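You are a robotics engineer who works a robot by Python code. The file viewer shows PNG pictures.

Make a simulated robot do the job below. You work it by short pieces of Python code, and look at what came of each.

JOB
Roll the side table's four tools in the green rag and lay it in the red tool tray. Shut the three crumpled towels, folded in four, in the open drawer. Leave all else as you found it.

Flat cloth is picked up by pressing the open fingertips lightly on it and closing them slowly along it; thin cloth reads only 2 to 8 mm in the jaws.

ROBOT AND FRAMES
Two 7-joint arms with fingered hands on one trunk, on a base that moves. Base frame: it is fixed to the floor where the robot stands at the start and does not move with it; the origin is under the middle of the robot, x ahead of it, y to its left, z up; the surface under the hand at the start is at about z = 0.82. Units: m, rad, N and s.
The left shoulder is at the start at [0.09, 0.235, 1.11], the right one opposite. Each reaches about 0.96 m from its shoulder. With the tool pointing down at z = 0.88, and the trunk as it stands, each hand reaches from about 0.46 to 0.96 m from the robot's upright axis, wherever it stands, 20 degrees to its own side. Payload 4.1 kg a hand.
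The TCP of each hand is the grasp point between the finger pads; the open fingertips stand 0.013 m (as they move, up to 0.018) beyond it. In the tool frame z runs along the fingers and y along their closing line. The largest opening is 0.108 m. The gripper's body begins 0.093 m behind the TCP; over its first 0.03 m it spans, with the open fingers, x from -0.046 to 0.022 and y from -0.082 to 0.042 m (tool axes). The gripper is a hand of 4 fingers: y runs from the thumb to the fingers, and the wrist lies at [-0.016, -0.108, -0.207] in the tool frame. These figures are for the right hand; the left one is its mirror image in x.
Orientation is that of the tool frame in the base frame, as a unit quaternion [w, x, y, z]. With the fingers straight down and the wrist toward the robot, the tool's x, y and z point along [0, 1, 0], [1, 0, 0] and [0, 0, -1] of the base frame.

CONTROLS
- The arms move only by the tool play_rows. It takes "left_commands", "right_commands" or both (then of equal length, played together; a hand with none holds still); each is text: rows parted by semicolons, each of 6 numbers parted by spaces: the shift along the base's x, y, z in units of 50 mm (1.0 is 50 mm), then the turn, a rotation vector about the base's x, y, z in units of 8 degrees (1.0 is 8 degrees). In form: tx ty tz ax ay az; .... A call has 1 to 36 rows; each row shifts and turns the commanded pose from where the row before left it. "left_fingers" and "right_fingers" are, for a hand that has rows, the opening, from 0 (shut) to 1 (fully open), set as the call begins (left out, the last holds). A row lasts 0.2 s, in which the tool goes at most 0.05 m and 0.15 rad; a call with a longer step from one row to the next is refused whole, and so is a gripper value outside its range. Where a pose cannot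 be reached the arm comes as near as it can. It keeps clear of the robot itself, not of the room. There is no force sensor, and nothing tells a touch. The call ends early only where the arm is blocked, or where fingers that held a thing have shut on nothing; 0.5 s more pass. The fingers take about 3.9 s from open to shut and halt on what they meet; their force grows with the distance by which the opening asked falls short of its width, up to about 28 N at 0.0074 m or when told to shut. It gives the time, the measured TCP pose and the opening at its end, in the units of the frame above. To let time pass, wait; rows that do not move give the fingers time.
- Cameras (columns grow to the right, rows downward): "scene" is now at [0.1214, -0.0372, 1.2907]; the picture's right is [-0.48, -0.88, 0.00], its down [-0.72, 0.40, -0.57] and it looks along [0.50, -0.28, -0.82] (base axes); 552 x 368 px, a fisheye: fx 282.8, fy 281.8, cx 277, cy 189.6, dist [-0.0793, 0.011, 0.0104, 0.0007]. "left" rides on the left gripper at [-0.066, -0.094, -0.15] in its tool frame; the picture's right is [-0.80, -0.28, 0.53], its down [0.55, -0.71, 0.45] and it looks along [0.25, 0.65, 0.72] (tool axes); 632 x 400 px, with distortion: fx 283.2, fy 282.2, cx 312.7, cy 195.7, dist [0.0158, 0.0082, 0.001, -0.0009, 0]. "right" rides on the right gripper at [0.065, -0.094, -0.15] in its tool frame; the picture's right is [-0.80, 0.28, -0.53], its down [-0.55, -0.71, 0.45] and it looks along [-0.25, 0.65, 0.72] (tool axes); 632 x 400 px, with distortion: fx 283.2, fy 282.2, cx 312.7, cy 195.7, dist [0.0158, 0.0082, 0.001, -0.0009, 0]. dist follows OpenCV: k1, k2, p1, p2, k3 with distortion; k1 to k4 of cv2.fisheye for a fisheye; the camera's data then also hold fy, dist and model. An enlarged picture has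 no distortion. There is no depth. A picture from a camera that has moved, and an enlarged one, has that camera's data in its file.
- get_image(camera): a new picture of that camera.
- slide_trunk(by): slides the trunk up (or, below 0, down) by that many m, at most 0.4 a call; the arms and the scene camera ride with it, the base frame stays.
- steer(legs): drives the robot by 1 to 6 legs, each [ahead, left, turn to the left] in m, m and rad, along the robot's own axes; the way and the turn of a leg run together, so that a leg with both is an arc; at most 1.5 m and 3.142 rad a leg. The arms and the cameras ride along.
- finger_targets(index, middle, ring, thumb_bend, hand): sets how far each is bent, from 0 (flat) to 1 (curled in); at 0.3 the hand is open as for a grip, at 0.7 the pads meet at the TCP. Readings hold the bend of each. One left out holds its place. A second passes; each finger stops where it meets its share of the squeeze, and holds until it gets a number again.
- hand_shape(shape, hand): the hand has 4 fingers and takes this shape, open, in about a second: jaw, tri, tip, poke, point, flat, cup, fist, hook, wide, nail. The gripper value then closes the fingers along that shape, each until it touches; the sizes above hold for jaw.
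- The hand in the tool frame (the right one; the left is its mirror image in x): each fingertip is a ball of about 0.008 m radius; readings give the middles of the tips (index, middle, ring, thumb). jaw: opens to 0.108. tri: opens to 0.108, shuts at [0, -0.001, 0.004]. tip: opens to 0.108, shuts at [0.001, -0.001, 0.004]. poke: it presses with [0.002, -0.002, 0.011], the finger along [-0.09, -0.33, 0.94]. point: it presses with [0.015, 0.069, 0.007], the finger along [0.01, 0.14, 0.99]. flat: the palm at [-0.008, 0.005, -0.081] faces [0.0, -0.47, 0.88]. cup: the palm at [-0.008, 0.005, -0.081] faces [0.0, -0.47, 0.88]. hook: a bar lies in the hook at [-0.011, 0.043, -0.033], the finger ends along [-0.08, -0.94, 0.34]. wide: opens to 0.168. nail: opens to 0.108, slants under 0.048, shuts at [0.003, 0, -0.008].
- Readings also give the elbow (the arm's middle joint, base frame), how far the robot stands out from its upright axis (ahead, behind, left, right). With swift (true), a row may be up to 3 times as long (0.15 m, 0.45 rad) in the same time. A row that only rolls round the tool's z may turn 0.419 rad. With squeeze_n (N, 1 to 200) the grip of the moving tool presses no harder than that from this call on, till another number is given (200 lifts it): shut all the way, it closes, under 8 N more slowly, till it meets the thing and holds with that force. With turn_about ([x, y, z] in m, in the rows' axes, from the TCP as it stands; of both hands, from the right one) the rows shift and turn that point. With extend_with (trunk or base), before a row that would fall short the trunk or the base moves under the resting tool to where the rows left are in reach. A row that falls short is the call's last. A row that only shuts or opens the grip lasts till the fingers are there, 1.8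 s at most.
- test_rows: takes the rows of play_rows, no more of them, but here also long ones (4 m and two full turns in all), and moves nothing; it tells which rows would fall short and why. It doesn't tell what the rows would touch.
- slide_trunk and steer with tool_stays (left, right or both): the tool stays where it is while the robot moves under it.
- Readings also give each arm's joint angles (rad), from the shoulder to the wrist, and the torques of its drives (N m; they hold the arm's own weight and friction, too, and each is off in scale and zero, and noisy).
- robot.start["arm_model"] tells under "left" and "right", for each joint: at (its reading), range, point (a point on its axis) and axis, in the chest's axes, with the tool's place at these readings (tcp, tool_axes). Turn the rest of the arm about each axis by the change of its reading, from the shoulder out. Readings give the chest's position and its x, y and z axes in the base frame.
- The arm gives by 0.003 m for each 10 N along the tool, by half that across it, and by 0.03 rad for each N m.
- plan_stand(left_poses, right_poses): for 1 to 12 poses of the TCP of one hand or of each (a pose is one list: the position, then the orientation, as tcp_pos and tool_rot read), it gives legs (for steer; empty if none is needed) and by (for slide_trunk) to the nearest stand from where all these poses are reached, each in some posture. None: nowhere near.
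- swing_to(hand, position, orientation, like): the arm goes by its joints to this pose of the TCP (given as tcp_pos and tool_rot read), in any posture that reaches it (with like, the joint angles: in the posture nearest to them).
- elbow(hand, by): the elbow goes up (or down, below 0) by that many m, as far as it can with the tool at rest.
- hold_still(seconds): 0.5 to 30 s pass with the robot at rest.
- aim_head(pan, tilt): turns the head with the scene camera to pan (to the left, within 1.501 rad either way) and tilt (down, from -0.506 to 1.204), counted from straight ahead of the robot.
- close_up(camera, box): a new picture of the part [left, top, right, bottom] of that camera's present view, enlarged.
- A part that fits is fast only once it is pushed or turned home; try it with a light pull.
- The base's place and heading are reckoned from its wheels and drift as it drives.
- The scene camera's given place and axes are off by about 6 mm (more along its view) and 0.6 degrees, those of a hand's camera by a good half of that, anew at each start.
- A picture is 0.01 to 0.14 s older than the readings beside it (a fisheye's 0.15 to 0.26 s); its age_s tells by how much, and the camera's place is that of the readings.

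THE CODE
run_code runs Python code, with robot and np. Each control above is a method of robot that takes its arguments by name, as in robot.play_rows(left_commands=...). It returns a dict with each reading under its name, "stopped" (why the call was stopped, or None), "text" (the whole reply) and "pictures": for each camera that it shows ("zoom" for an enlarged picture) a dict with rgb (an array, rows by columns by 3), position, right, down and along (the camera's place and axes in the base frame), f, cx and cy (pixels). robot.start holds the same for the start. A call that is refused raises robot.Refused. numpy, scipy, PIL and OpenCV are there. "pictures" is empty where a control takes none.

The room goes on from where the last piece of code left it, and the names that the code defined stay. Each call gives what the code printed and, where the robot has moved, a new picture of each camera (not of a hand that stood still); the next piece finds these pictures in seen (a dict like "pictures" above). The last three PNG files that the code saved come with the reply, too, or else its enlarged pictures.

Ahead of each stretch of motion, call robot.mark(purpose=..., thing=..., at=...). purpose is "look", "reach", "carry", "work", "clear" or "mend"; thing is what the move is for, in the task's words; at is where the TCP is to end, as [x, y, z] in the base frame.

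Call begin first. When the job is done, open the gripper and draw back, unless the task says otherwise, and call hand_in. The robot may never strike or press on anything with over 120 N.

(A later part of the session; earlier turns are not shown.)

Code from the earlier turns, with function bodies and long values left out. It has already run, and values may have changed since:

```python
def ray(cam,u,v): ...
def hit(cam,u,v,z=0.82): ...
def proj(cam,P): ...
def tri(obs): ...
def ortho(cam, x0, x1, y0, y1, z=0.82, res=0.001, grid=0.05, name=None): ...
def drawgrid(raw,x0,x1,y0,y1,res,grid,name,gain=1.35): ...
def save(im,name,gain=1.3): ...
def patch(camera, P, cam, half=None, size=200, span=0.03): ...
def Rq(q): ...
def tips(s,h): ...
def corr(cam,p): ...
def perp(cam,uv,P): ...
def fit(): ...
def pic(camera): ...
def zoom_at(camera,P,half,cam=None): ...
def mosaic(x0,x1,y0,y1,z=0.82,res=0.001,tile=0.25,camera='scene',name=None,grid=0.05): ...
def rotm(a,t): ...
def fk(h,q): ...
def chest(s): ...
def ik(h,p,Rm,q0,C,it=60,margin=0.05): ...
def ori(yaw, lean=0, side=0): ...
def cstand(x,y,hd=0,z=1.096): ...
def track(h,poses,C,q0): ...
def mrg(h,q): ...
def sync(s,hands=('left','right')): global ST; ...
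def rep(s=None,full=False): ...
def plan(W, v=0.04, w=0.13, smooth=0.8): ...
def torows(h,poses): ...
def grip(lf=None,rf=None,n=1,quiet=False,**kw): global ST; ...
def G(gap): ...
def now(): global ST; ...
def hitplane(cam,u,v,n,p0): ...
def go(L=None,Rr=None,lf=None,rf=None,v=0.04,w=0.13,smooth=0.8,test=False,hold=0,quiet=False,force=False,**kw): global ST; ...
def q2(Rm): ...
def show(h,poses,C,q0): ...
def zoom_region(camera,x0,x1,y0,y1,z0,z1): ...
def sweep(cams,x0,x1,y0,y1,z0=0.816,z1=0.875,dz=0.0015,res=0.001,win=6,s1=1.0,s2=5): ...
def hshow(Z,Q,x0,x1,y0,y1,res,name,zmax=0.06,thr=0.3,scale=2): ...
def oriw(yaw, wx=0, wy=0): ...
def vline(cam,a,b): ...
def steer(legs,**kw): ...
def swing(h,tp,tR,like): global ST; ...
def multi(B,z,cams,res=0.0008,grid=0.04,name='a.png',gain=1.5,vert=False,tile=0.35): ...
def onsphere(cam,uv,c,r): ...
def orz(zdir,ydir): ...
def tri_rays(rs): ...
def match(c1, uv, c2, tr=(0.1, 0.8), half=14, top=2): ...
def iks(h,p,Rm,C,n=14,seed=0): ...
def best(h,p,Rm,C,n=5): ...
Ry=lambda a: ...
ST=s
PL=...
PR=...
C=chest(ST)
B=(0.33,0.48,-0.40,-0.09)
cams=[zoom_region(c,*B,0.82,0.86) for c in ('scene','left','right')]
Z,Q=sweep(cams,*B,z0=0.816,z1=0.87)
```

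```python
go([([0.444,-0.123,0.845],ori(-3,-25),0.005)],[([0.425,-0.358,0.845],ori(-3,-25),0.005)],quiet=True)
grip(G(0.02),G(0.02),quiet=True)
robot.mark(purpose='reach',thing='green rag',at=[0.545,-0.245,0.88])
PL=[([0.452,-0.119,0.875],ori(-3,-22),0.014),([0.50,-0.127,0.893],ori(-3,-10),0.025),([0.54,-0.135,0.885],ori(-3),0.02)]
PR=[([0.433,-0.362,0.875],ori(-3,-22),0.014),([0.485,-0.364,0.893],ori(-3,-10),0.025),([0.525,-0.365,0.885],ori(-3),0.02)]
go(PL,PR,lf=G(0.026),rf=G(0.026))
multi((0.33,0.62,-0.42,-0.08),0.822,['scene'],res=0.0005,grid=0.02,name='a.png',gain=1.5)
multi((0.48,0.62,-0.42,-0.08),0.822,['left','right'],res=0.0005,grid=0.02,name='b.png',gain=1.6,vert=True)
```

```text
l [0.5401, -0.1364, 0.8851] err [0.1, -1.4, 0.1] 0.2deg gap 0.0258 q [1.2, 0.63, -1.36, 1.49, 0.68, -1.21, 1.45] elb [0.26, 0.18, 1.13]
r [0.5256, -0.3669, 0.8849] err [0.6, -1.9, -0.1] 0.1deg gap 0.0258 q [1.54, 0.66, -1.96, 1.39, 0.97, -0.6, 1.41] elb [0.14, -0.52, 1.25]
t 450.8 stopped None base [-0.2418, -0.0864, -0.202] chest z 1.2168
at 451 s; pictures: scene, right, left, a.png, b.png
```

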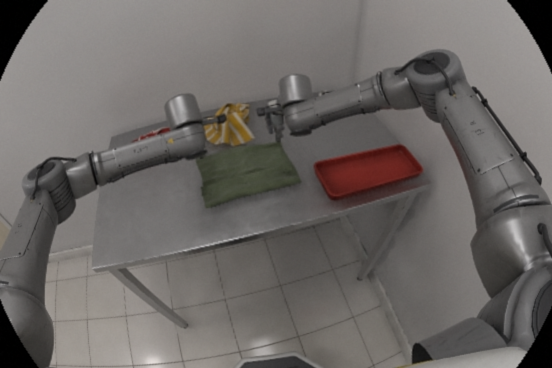

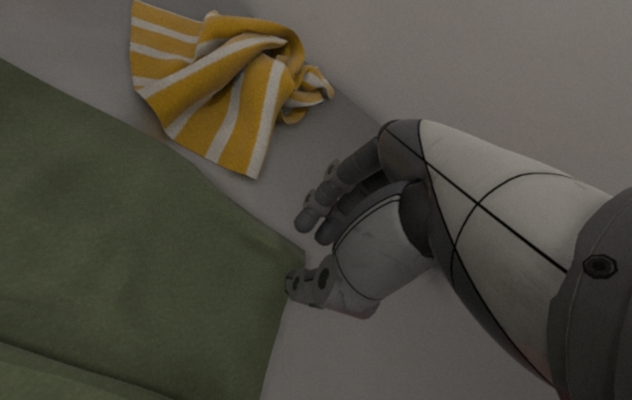

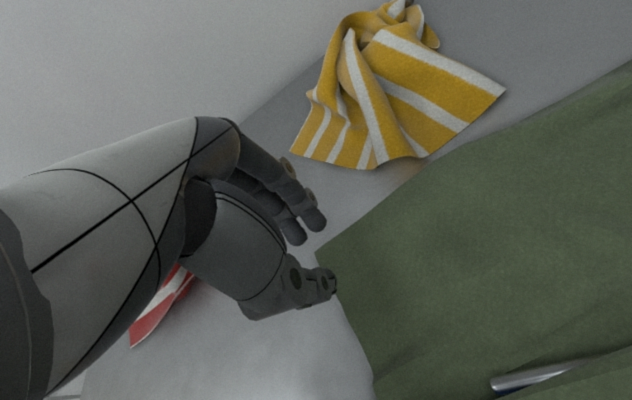

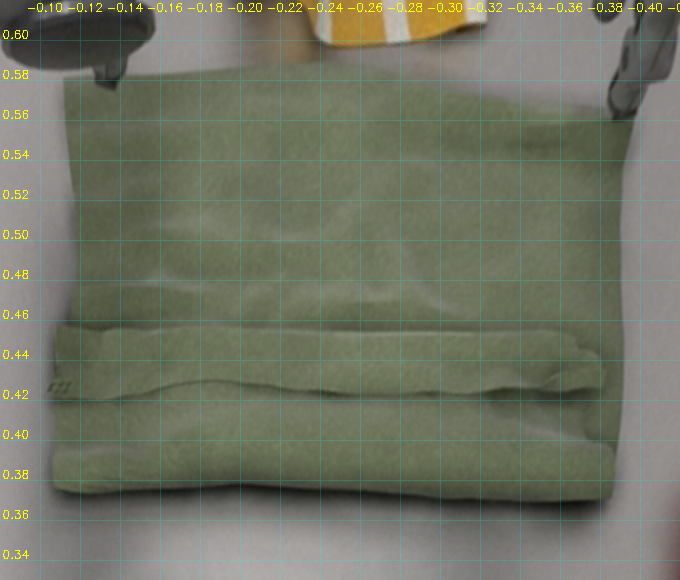

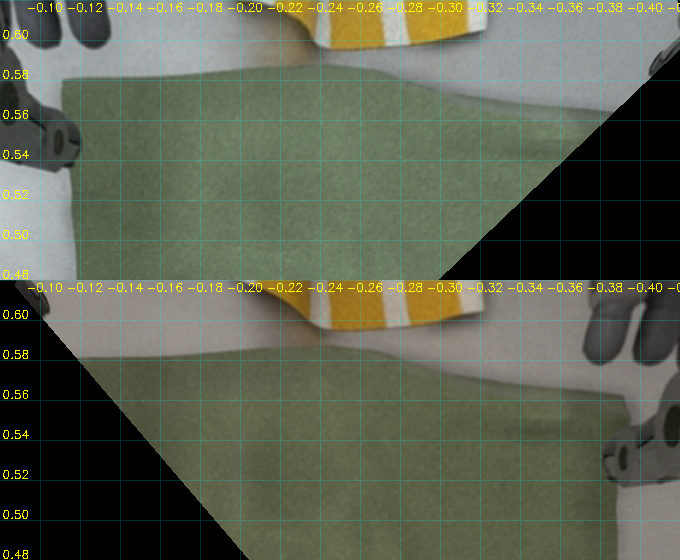

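```python
oA=ori(-3)
go([([0.553,-0.135,0.85],oA,0.015),([0.553,-0.135,0.8313],oA,0.007)],[([0.537,-0.367,0.85],oA,0.015),([0.537,-0.367,0.8315],oA,0.007)]);
robot.mark(purpose='work',thing='green rag',at=[0.48,-0.245,0.93])
go([([0.554,-0.135,0.8313],oA,0.001)],[([0.538,-0.367,0.8315],oA,0.001)],lf=0,rf=0,squeeze_n=15,hold=3,quiet=True);rep(full=True)
PL=[([0.55,-0.134,0.857],oA,0.008),([0.535,-0.133,0.89],oA,0.012)]
PR=[([0.534,-0.368,0.857],oA,0.008),([0.518,-0.369,0.89],oA,0.012)]
go(PL,PR)
save([zoom_at('left',[0.50,-0.2,0.85],150),zoom_at('right',[0.50,-0.29,0.85],150)],'z0.png',1.8)
save(zoom_at('scene',[0.45,-0.245,0.85],55),'z1.png',1.6)
```

```text
l [0.553, -0.1359, 0.8333] err [0.0, -0.9, 2.0] 0.3deg gap 0.0262 q [1.14, 0.56, -1.38, 1.35, 0.63, -1.11, 1.43] elb [0.25, 0.17, 1.1]
r [0.5367, -0.3685, 0.8337] err [-0.3, -1.5, 2.2] 0.2deg gap 0.0262 q [1.47, 0.58, -1.98, 1.24, 0.95, -0.53, 1.4] elb [0.15, -0.5, 1.21]
t 452.8 stopped None base [-0.2418, -0.0864, -0.202] chest z 1.2157
l [0.5539, -0.1368, 0.8345] err [-0.1, -1.8, 3.2] 0.2deg gap 0.0 q [1.14, 0.56, -1.38, 1.34, 0.64, -1.11, 1.43] elb [0.26, 0.16, 1.1]
   tips [[-0.0104, 0.0022, 0.004], [0.0095, 0.0018, 0.0057], [0.0268, 0.0003, 0.0001], [-0.0006, -0.0073, 0.0052]] bend [0.7, 0.71, 0.72, 0.7] tq [24.45, 6.87, 5.29, 2.61, -0.57, -0.31, -0.06]
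r [0.5378, -0.368, 0.8347] err [-0.2, -1.0, 3.2] 0.3deg gap 0.0 q [1.47, 0.58, -1.98, 1.23, 0.96, -0.52, 1.4] elb [0.15, -0.5, 1.21]
   tips [[0.0095, 0.0018, 0.0039], [-0.0098, 0.0007, 0.0046], [-0.0287, -0.0006, 0.0002], [0.0012, -0.0073, 0.0035]] bend [0.7, 0.71, 0.72, 0.7] tq [22.65, 7.87, 4.46, -2.87, -0.43, -0.4, -0.04]
t 456.1 stopped None base [-0.2418, -0.0864, -0.202] chest z 1.2156
l [0.5358, -0.1346, 0.8897] err [0.8, -1.6, -0.3] 0.3deg gap 0.0 q [1.19, 0.64, -1.34, 1.52, 0.68, -1.23, 1.45] elb [0.26, 0.19, 1.13]
r [0.5181, -0.3708, 0.8894] err [0.1, -1.8, -0.6] 0.2deg gap 0.0 q [1.54, 0.7, -1.95, 1.43, 0.94, -0.61, 1.42] elb [0.13, -0.52, 1.25]
t 458.4 stopped None base [-0.2418, -0.0864, -0.202] chest z 1.2167
at 459 s; pictures: scene, right, left, z0.png, z1.png
```

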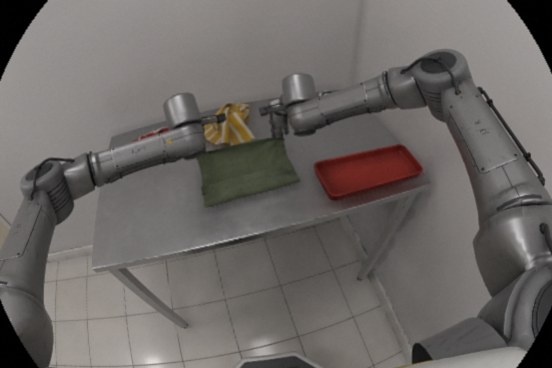

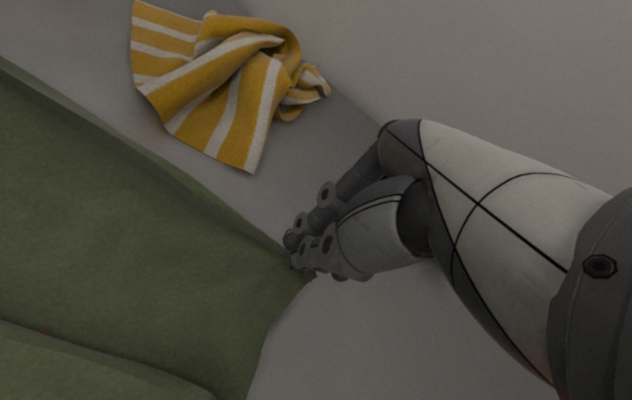

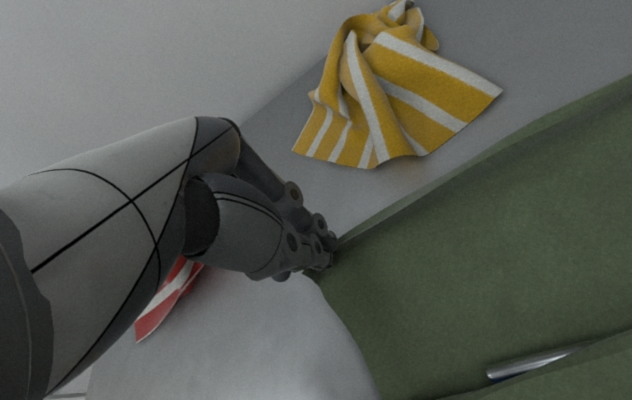

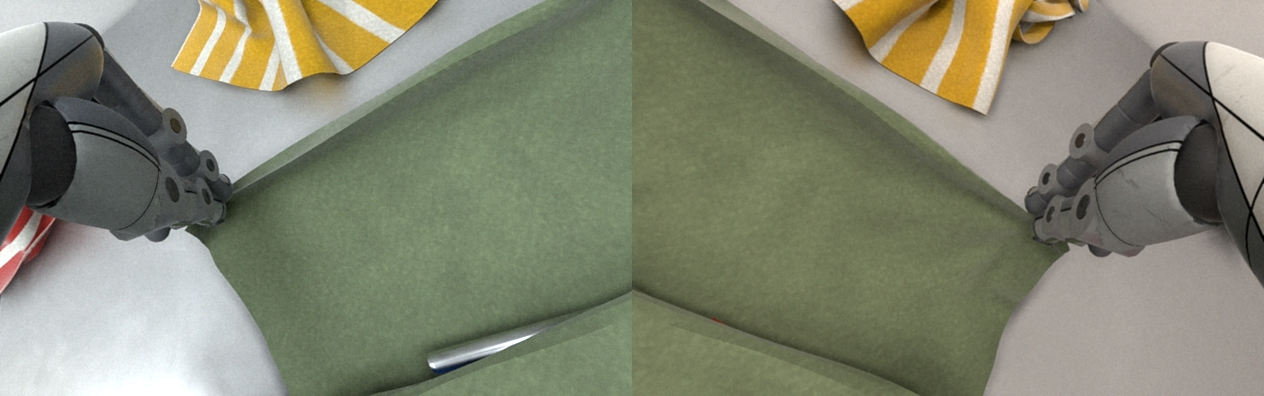

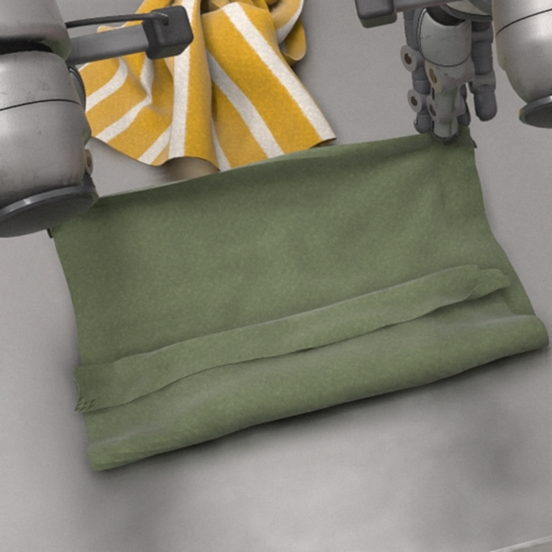

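```python
PL=[([0.505,-0.132,0.922],oA,0.012),([0.465,-0.131,0.945],oA,0.012),([0.438,-0.131,0.966],oA,0.008)]
PR=[([0.49,-0.371,0.922],oA,0.012),([0.45,-0.372,0.945],oA,0.012),([0.425,-0.372,0.964],oA,0.008)]
go(PL,PR)
save([zoom_at('left',[0.42,-0.2,0.86],130),zoom_at('right',[0.42,-0.29,0.86],130)],'z0.png',1.8)
save(zoom_at('scene',[0.41,-0.245,0.87],55),'z1.png',1.6)
```

```text
l [0.438, -0.1332, 0.967] err [0.0, -2.2, 1.0] 0.3deg gap 0.0 q [1.23, 0.77, -1.29, 1.95, 0.72, -1.51, 1.62] elb [0.26, 0.23, 1.17]
r [0.4244, -0.3732, 0.9637] err [-0.6, -1.2, -0.3] 0.3deg gap 0.0 q [1.67, 0.95, -1.95, 1.88, 0.83, -0.77, 1.58] elb [0.08, -0.59, 1.32]
t 464.9 stopped None base [-0.2418, -0.0864, -0.202] chest z 1.2165
at 465 s; pictures: scene, right, left, z0.png, z1.png
```

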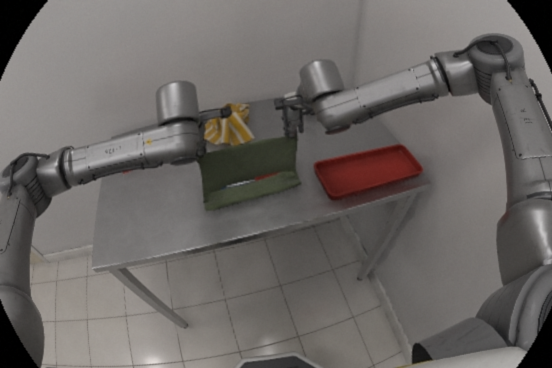

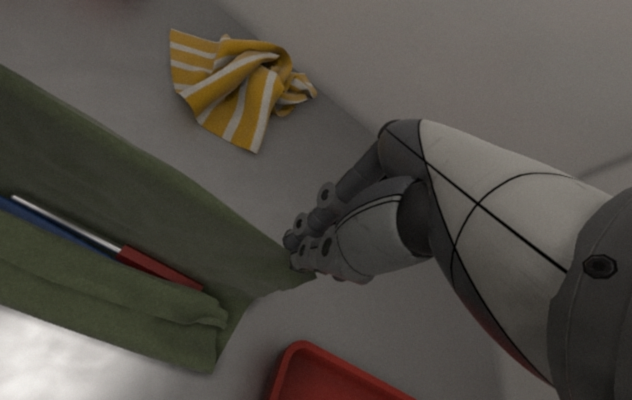

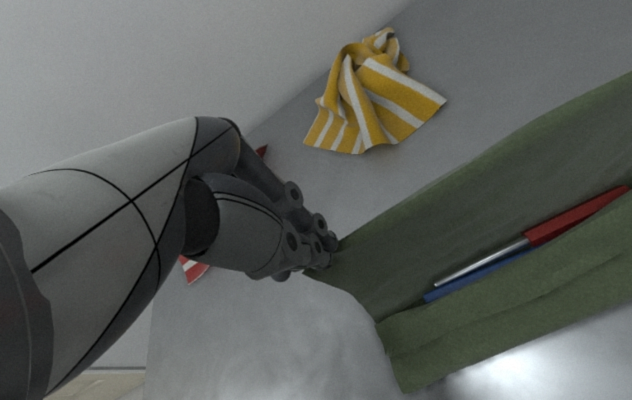

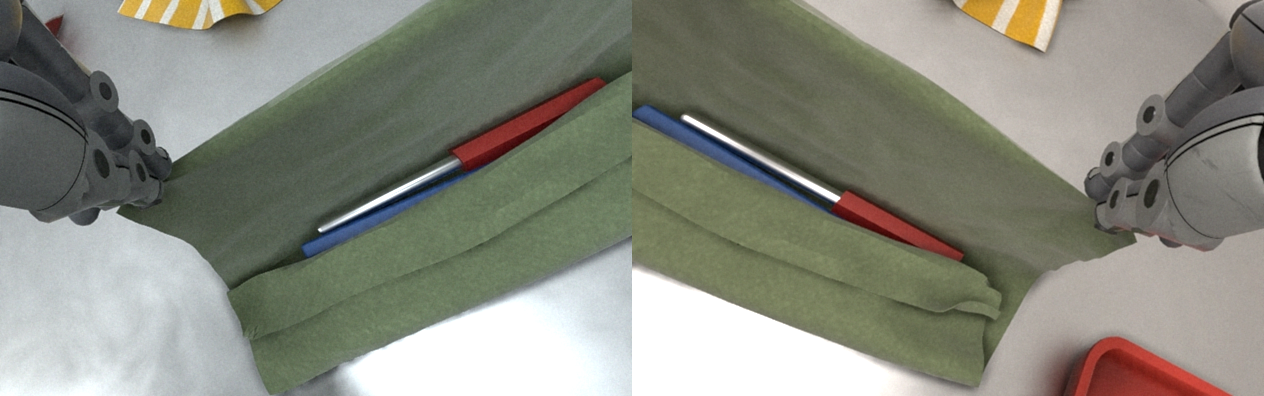

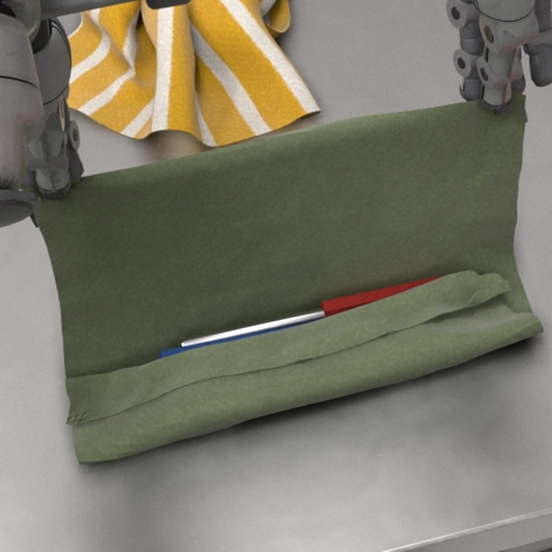

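```python
zl=zoom_at('left',[0.42,-0.2,0.86],130);zr=zoom_at('right',[0.42,-0.29,0.86],130);zs=zoom_at('scene',[0.41,-0.245,0.87],55)
print('tip',tri([(zl,320,229),(zr,52,118),(zs,182,343)]))
print('hstart',tri([(zl,456,160),(zr,206,201),(zs,323,308)]))
print('brush',tri([(zl,305,249),(zr,3,111),(zs,162,354)]))
print('hend',tri([(zl,601,81),(zr,331,256)]))
multi((0.32,0.46,-0.41,-0.08),0.84,['scene','left','right'],res=0.0005,grid=0.02,name='a.png',gain=1.6,vert=True)
```

```text
tip (array([ 0.42047201, -0.18039801,  0.83311458]), [0.0016, 0.0002, 0.0015])
hstart (array([ 0.41456991, -0.26376246,  0.83536797]), [0.0026, 0.0005, 0.0028])
brush (array([ 0.41283592, -0.16680103,  0.83791598]), [0.0018, 0.0004, 0.002])
hend (array([ 0.41406665, -0.33830197,  0.83432418]), [0.0011, 0.0011])
at 469 s; pictures: a.png
```

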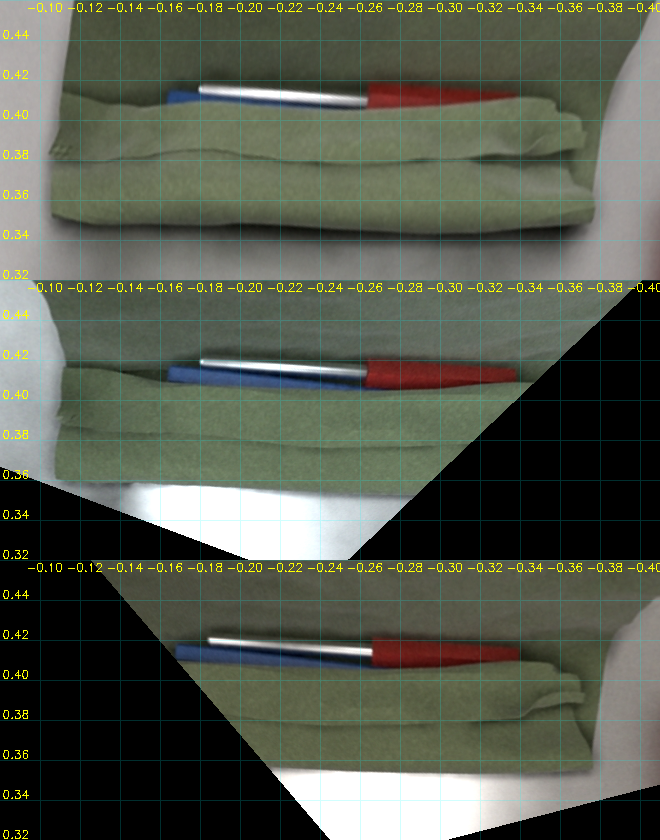

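```python
robot.mark(purpose='work',thing='green rag',at=[0.305,-0.25,0.85])
W=[(0.395,0.964,8),(0.36,0.949,16),(0.325,0.917,27),(0.306,0.878,36),(0.304,0.853,40)]
PL=[([x,-0.129,z],ori(-3,l),0.011) for x,z,l in W]
PR=[([x-0.004,-0.370,z],ori(-3,l),0.011) for x,z,l in W]
C=chest(ST);show('right',PR,C,ST['right_joint angles']);show('left',PL,C,ST['left_joint angles'])
go(PL,PR)
save([zoom_at('left',[0.37,-0.2,0.84],130),zoom_at('right',[0.37,-0.29,0.84],130)],'z0.png',1.8)
save(zoom_at('scene',[0.37,-0.245,0.84],55),'z1.png',1.6)
multi((0.27,0.46,-0.41,-0.08),0.84,['scene'],res=0.0005,grid=0.02,name='a.png',gain=1.6,vert=True)
```

```text
r [ 0.39 -0.37  0.96] err 0.000 [ 1.57  1.03 -1.91  2.03  0.5  -0.87  1.77] elb [ 0.05 -0.62  1.3 ]
r [ 0.36 -0.37  0.95] err 0.000 [ 1.42  1.09 -1.88  2.15  0.17 -1.01  1.91] elb [ 0.03 -0.64  1.26]
r [ 0.32 -0.37  0.92] err 0.000 [ 1.2   1.09 -1.86  2.18 -0.25 -1.16  2.04] elb [ 0.01 -0.66  1.19]
r [ 0.3  -0.37  0.88] err 0.000 [ 1.01  1.04 -1.86  2.1  -0.57 -1.25  2.13] elb [-0.01 -0.65  1.14]
r [ 0.3  -0.37  0.85] err 0.000 [ 0.93  1.   -1.84  2.   -0.7  -1.27  2.18] elb [-0.02 -0.65  1.1 ]
l [ 0.4  -0.13  0.96] err 0.000 [ 1.19  0.78 -1.37  2.12  0.52 -1.6   1.77] elb [0.26 0.24 1.15]
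l [ 0.36 -0.13  0.95] err 0.000 [ 1.15  0.75 -1.49  2.22  0.28 -1.72  1.88] elb [0.25 0.23 1.13]
l [ 0.32 -0.13  0.92] err 0.000 [ 1.07  0.67 -1.66  2.22 -0.06 -1.86  1.98] elb [0.24 0.22 1.09]
l [ 0.31 -0.13  0.88] err 0.000 [ 0.98  0.59 -1.79  2.11 -0.33 -1.92  2.02] elb [0.22 0.2  1.04]
l [ 0.3  -0.13  0.85] err 0.000 [ 0.91  0.56 -1.82  2.02 -0.45 -1.91  2.03] elb [0.21 0.2  1.02]
l [0.3033, -0.1311, 0.8538] err [-0.7, -2.1, 0.8] 0.4deg gap 0.0 q [0.92, 0.56, -1.82, 2.03, -0.45, -1.92, 2.04] elb [0.21, 0.2, 1.02]
r [0.2987, -0.3712, 0.852] err [-1.3, -1.2, -1.0] 0.4deg gap 0.0 q [1.0, 0.99, -1.94, 2.02, -0.69, -1.31, 2.24] elb [-0.0, -0.65, 1.12]
t 473.9 stopped None base [-0.2418, -0.0864, -0.202] chest z 1.216
at 474 s; pictures: scene, right, left, z0.png, z1.png, a.png
```

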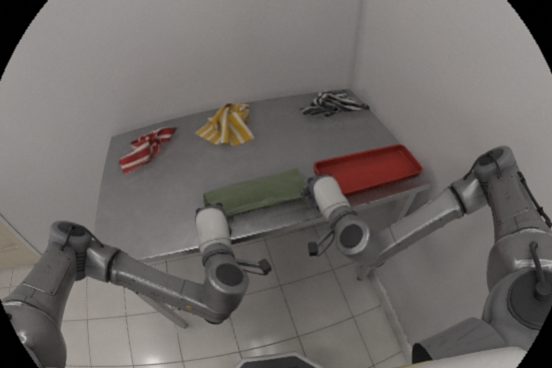

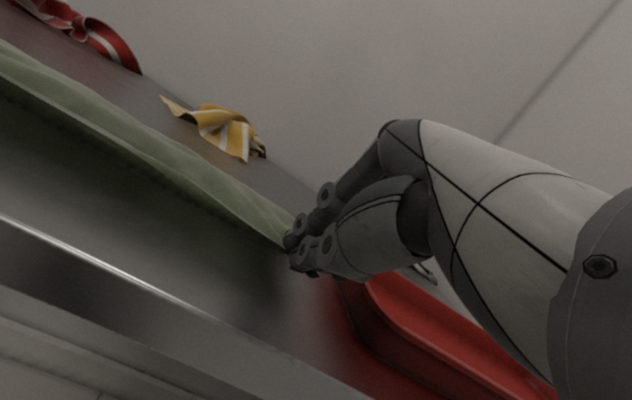

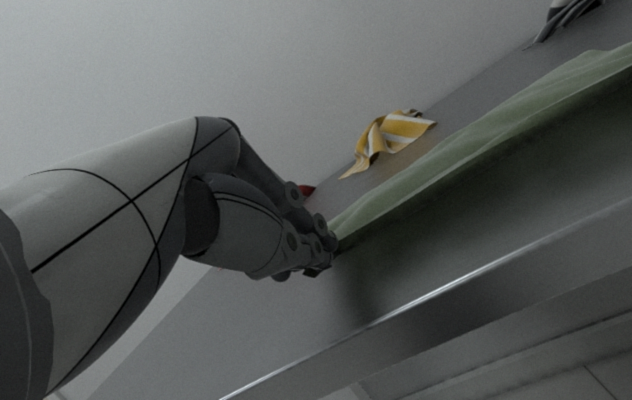

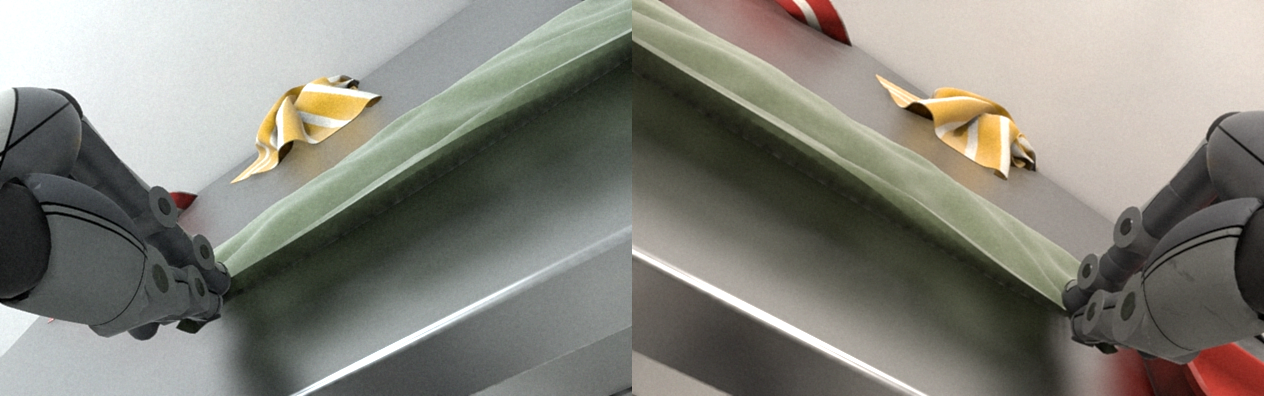

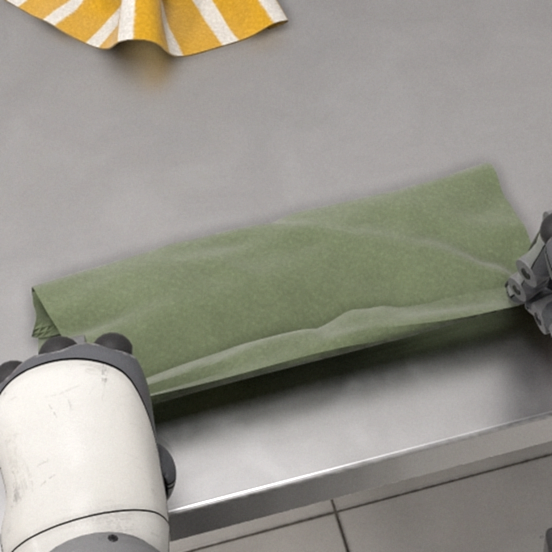

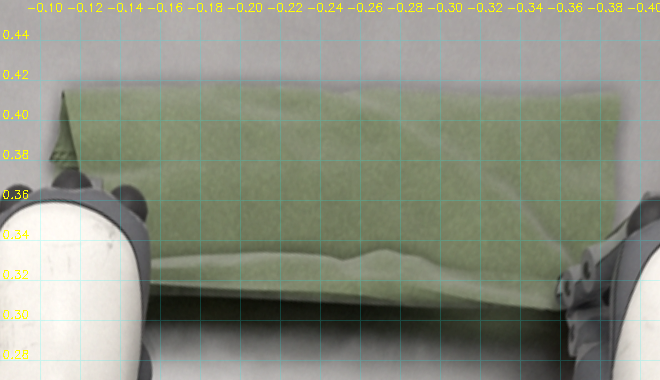

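```python
go([([0.307,-0.129,0.846],ori(-3,40),0.004)],[([0.303,-0.37,0.846],ori(-3,40),0.004)],quiet=True)
grip(G(0.018),G(0.018),quiet=True)
robot.mark(purpose='reach',thing='rolled rag',at=[0.38,-0.25,0.90])
PL=[([0.285,-0.127,0.852],ori(-3,40),0.01),([0.285,-0.126,0.885],ori(-3,32),0.018)]
PR=[([0.281,-0.369,0.852],ori(-3,40),0.01),([0.281,-0.369,0.885],ori(-3,32),0.018)]
go(PL,PR,quiet=True)
PL=[([0.33,-0.125,0.905],ori(-3,14),0.025),([0.372,-0.125,0.895],ori(-3,0),0.02)]
PR=[([0.327,-0.37,0.905],ori(-3,14),0.025),([0.37,-0.37,0.895],ori(-3,0),0.02)]
go(PL,PR,lf=G(0.075),rf=G(0.075))
save([zoom_at('left',[0.37,-0.17,0.84],130),zoom_at('right',[0.37,-0.32,0.84],130)],'z0.png',1.8)
save(zoom_at('scene',[0.37,-0.245,0.84],55),'z1.png',1.6)
multi((0.27,0.46,-0.42,-0.08),0.83,['scene','left','right'],res=0.0005,grid=0.02,name='a.png',gain=1.6,vert=True)
```

```text
l [0.3709, -0.1262, 0.8959] err [-1.1, -1.2, 0.9] 0.1deg gap 0.0741 q [0.82, 0.58, -1.03, 2.05, 0.37, -1.74, 1.44] elb [0.2, 0.22, 1.01]
r [0.3706, -0.3714, 0.8948] err [0.6, -1.4, -0.2] 0.2deg gap 0.073 q [1.51, 0.98, -1.95, 1.99, 0.57, -0.84, 1.74] elb [0.06, -0.61, 1.27]
t 485.1 stopped None base [-0.2418, -0.0864, -0.202] chest z 1.2163
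at 485 s; pictures: scene, right, left, z0.png, z1.png, a.png
```

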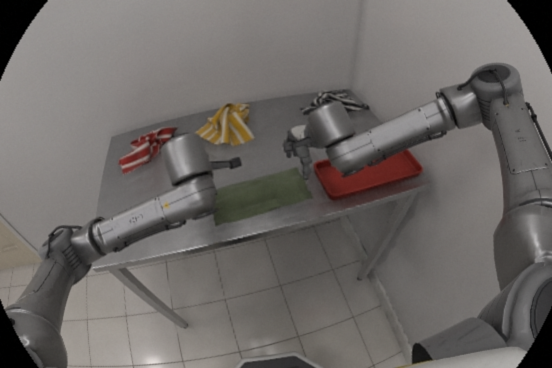

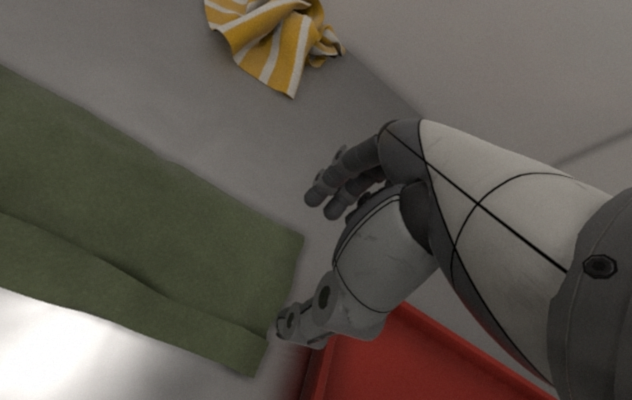

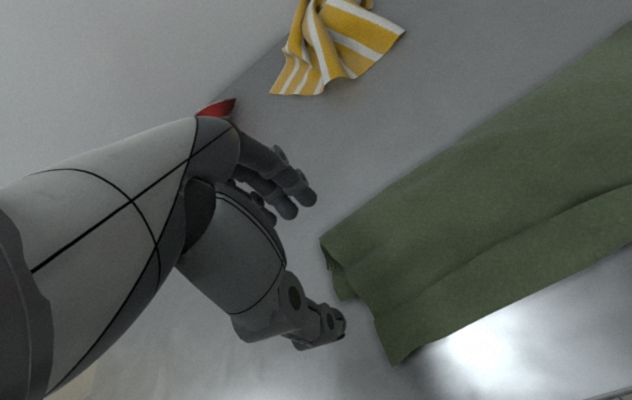

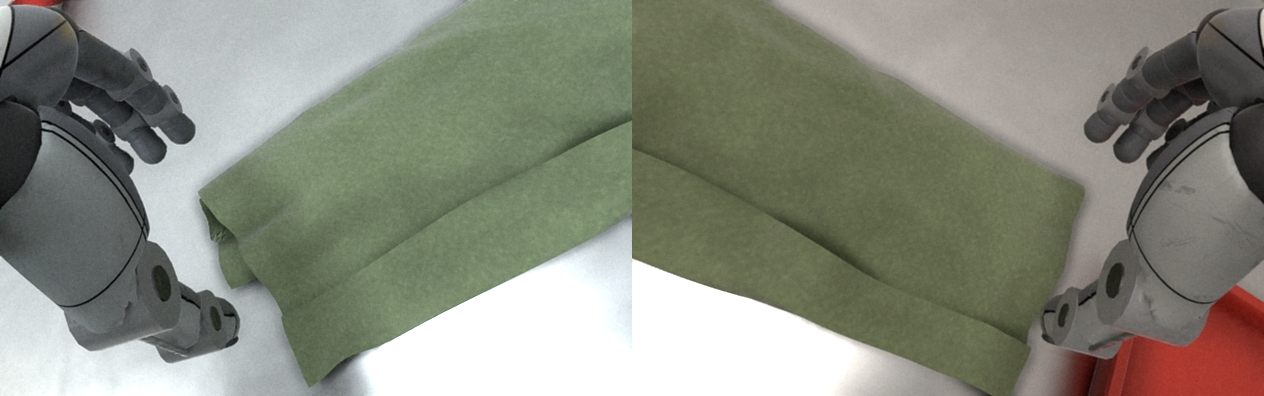

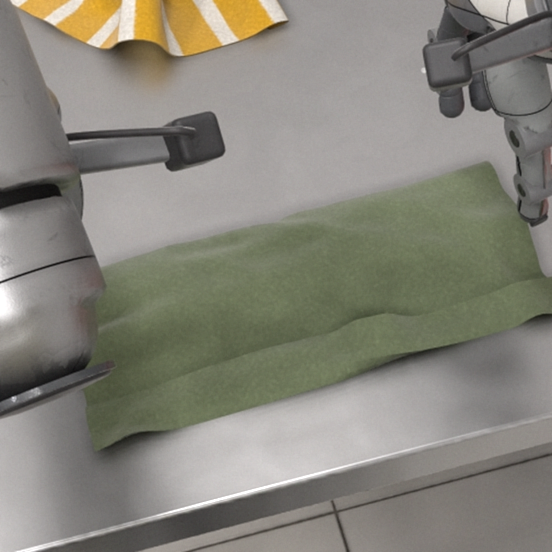

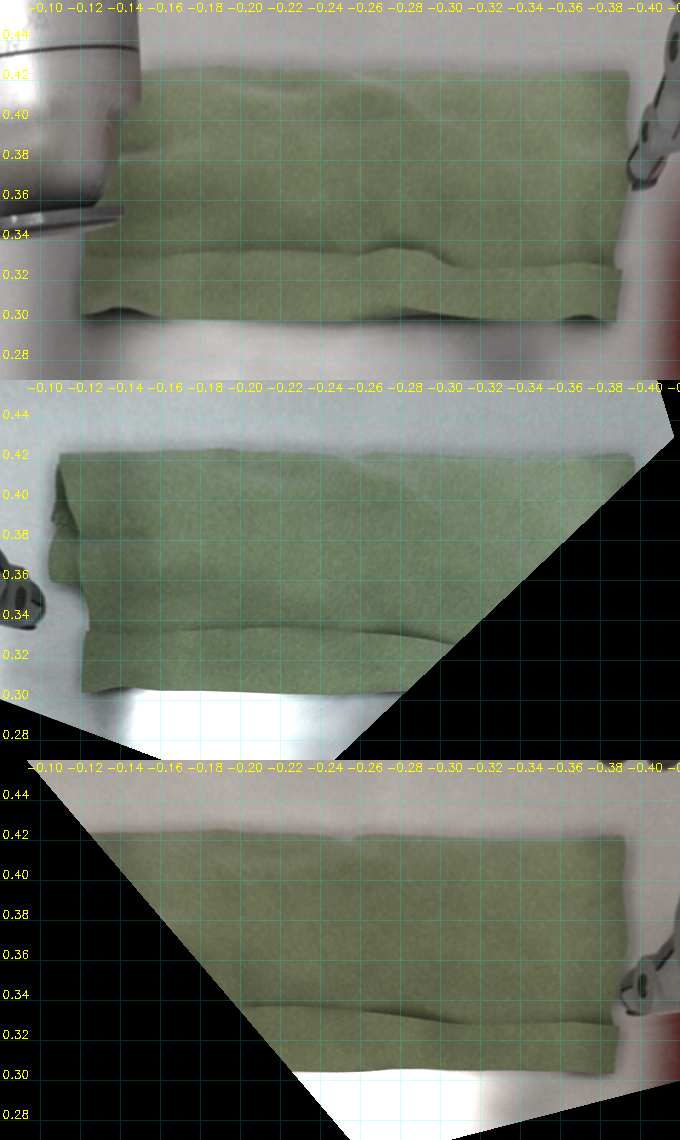

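```python
robot.mark(purpose='reach',thing='rolled rag',at=[0.39,-0.25,0.832])
oC=ori(-1)
go([([0.389,-0.130,0.86],oC,0.015),([0.389,-0.130,0.8322],oC,0.008)],[([0.388,-0.369,0.86],oC,0.015),([0.388,-0.369,0.8322],oC,0.008)],lf=G(0.076),rf=G(0.076));rep(full=True)
save([zoom_at('left',[0.38,-0.15,0.83],130),zoom_at('right',[0.38,-0.35,0.83],130)],'z0.png',1.8)
```

```text
l [0.3886, -0.1312, 0.8332] err [-0.4, -1.2, 1.0] 0.3deg gap 0.0756 q [0.77, 0.54, -1.1, 1.89, 0.28, -1.61, 1.47] elb [0.19, 0.21, 0.99]
r [0.3884, -0.3705, 0.8332] err [0.4, -1.5, 1.0] 0.2deg gap 0.0752 q [1.4, 0.89, -1.95, 1.83, 0.48, -0.76, 1.74] elb [0.08, -0.6, 1.22]
t 487.0 stopped None base [-0.2418, -0.0864, -0.202] chest z 1.2163
l [0.3886, -0.1312, 0.8332] err [-0.4, -1.2, 1.0] 0.3deg gap 0.0756 q [0.77, 0.54, -1.1, 1.89, 0.28, -1.61, 1.47] elb [0.19, 0.21, 0.99]
   tips [[-0.0091, 0.0447, 0.0058], [0.0096, 0.0468, 0.004], [0.0278, 0.0464, 0.0011], [0.005, -0.046, 0.003]] bend [0.42, 0.42, 0.42, 0.43] tq [21.25, 3.4, 6.31, 7.02, -1.44, 0.18, 0.05]
r [0.3884, -0.3705, 0.8332] err [0.4, -1.5, 1.0] 0.2deg gap 0.0752 q [1.4, 0.89, -1.95, 1.83, 0.48, -0.76, 1.74] elb [0.08, -0.6, 1.22]
   tips [[0.0085, 0.0451, 0.0036], [-0.0103, 0.046, 0.0038], [-0.0284, 0.0458, 0.0], [-0.005, -0.0464, 0.0031]] bend [0.42, 0.42, 0.42, 0.42] tq [20.32, 6.8, 7.93, 0.22, -0.89, -0.07, 0.12]
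t 487.0 stopped None base [-0.2418, -0.0864, -0.202] chest z 1.2163
at 487 s; pictures: scene, right, left, z0.png
```

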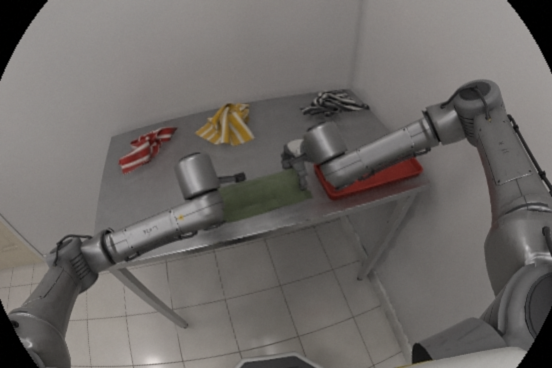

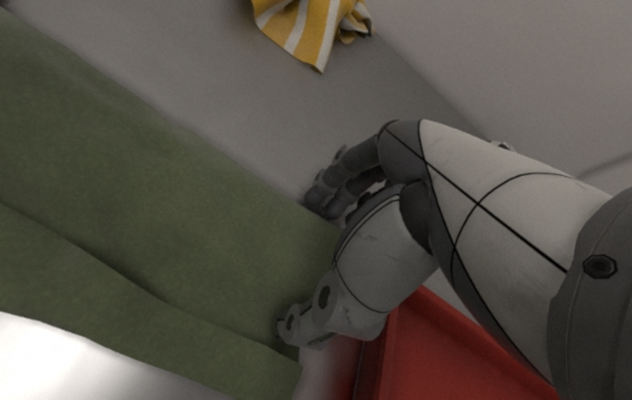

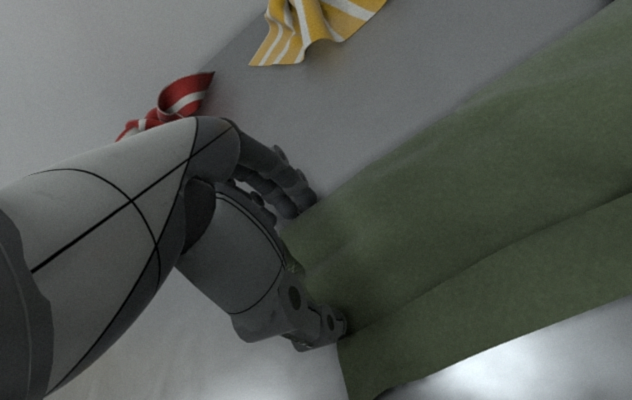

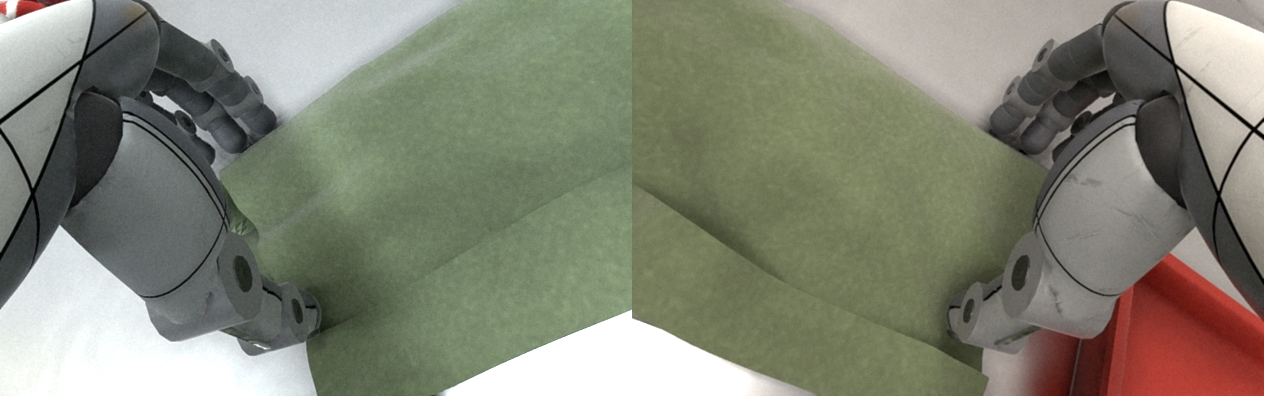

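```python
robot.mark(purpose='work',thing='rolled rag',at=[0.389,-0.25,0.832])
go([([0.389,-0.135,0.8322],oC,0.0009)],[([0.388,-0.366,0.8322],oC,0.0009)],lf=G(0.03),rf=G(0.03),squeeze_n=15,quiet=True);rep(full=True)
save([zoom_at('left',[0.38,-0.15,0.83],130),zoom_at('right',[0.38,-0.35,0.83],130)],'z0.png',1.8)
save(zoom_at('scene',[0.37,-0.245,0.84],55),'z1.png',1.6)
```

```text
l [0.3889, -0.1354, 0.8329] err [-0.1, -0.4, 0.7] 0.2deg gap 0.0182 q [0.78, 0.53, -1.1, 1.88, 0.28, -1.61, 1.47] elb [0.19, 0.21, 0.99]
   tips [[-0.0088, 0.014, 0.0047], [0.0103, 0.0162, 0.0042], [0.0268, 0.0102, 0.0009], [0.0001, -0.0172, 0.0032]] bend [0.66, 0.64, 0.68, 0.63] tq [21.54, 2.99, 6.23, 6.72, -1.05, 0.24, 0.0]
r [0.388, -0.3679, 0.8334] err [0.0, -1.9, 1.2] 0.2deg gap 0.0198 q [1.4, 0.88, -1.95, 1.83, 0.48, -0.76, 1.74] elb [0.08, -0.6, 1.22]
   tips [[0.0085, 0.0159, 0.0042], [-0.0099, 0.0175, 0.0034], [-0.0259, 0.0109, -0.0003], [0.0003, -0.0171, 0.0029]] bend [0.65, 0.64, 0.68, 0.63] tq [18.88, 6.81, 6.76, 0.05, -0.69, -0.02, 0.06]
t 490.1 stopped None base [-0.2418, -0.0864, -0.202] chest z 1.2163
at 490 s; pictures: scene, right, left, z0.png, z1.png
```

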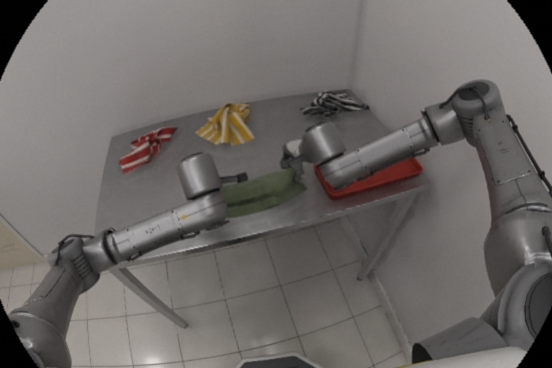

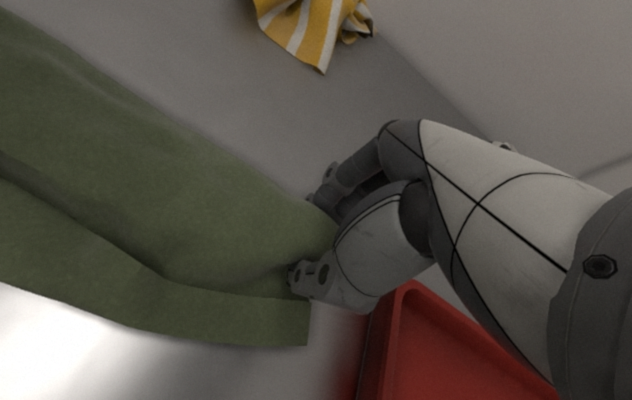

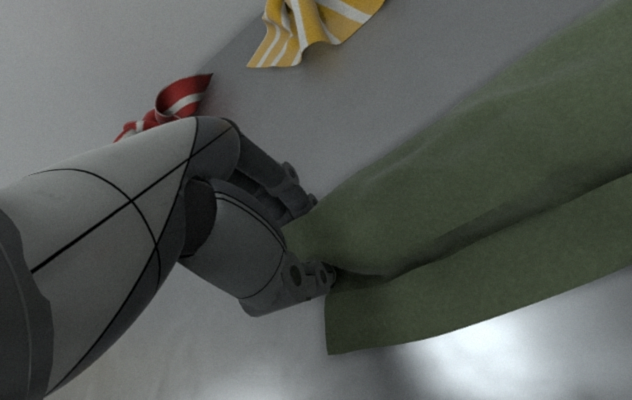

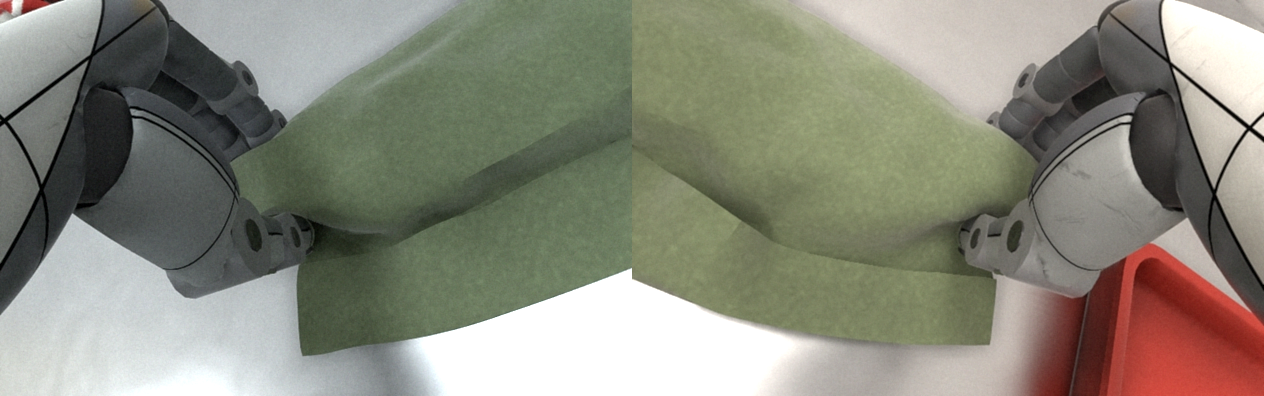

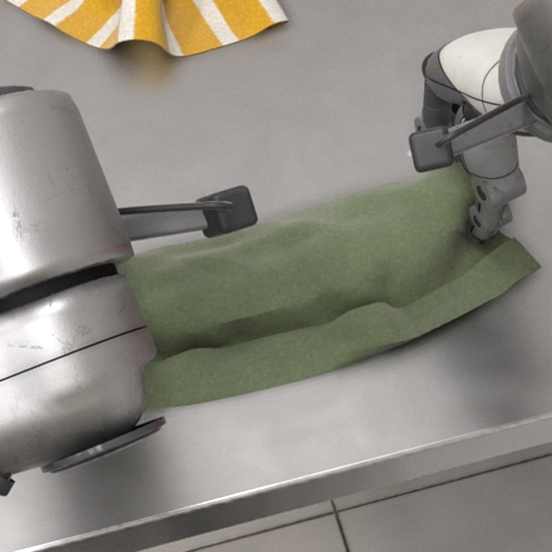

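```python
grip(0,0,squeeze_n=18)
robot.mark(purpose='carry',thing='rolled rag',at=[0.389,-0.25,0.90])
go([([0.389,-0.138,0.85],oC,0.005),([0.389,-0.139,0.885],oC,0.007)],[([0.388,-0.363,0.85],oC,0.005),([0.388,-0.362,0.885],oC,0.007)]);rep(full=True)
save([zoom_at('left',[0.38,-0.18,0.86],140),zoom_at('right',[0.38,-0.32,0.86],140)],'z0.png',1.8)
save(zoom_at('scene',[0.37,-0.245,0.86],55),'z1.png',1.6)
```

```text
l [0.3887, -0.1362, 0.8337] err [-0.3, -1.2, 1.5] 0.3deg gap 0.011 q [0.78, 0.53, -1.1, 1.88, 0.28, -1.61, 1.47] elb [0.19, 0.21, 0.99]
   tips [[-0.0074, 0.0103, 0.0025], [0.0098, 0.0118, 0.0031], [0.027, 0.0076, 0.001], [-0.0024, -0.0065, -0.0003]] bend [0.69, 0.68, 0.7, 0.67] tq [20.75, 3.97, 5.79, 6.37, -0.87, -0.15, -0.03]
r [0.3877, -0.368, 0.8322] err [-0.3, -2.0, 0.0] 0.0deg gap 0.0118 q [1.4, 0.88, -1.95, 1.83, 0.48, -0.76, 1.74] elb [0.08, -0.6, 1.22]
   tips [[0.0081, 0.0103, 0.0028], [-0.0096, 0.0099, 0.0023], [-0.0265, 0.0091, 0.0001], [0.0028, -0.005, 0.0001]] bend [0.7, 0.7, 0.7, 0.67] tq [20.85, 7.79, 7.99, -0.24, -0.96, -0.1, 0.04]
t 491.0 stopped None base [-0.2418, -0.0864, -0.202] chest z 1.2162
l [0.3886, -0.1401, 0.8845] err [-0.4, -1.1, -0.5] 0.3deg gap 0.0072 q [0.84, 0.54, -1.05, 1.95, 0.35, -1.72, 1.46] elb [0.2, 0.2, 1.01]
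r [0.388, -0.364, 0.8845] err [0.0, -2.0, -0.5] 0.2deg gap 0.0046 q [1.5, 0.93, -1.96, 1.92, 0.58, -0.78, 1.7] elb [0.08, -0.6, 1.26]
t 493.7 stopped None base [-0.2418, -0.0864, -0.202] chest z 1.2159
l [0.3886, -0.1401, 0.8845] err [-0.4, -1.1, -0.5] 0.3deg gap 0.0072 q [0.84, 0.54, -1.05, 1.95, 0.35, -1.72, 1.46] elb [0.2, 0.2, 1.01]
   tips [[-0.0089, 0.0101, 0.0034], [0.0098, 0.0109, 0.004], [0.0274, 0.0042, 0.001], [-0.0022, -0.0059, 0.0013]] bend [0.69, 0.68, 0.71, 0.68] tq [23.5, 4.69, 7.42, 7.05, -1.49, -0.03, 0.07]
r [0.388, -0.364, 0.8845] err [0.0, -2.0, -0.5] 0.2deg gap 0.0046 q [1.5, 0.93, -1.96, 1.92, 0.58, -0.78, 1.7] elb [0.08, -0.6, 1.26]
   tips [[0.009, 0.0089, 0.0042], [-0.0106, 0.0071, 0.0036], [-0.0277, 0.0033, 0.0], [0.0019, -0.0048, 0.0006]] bend [0.69, 0.7, 0.71, 0.69] tq [22.27, 8.19, 8.44, -0.27, -1.08, -0.25, 0.05]
t 493.7 stopped None base [-0.2418, -0.0864, -0.202] chest z 1.2159
at 494 s; pictures: scene, right, left, z0.png, z1.png
```

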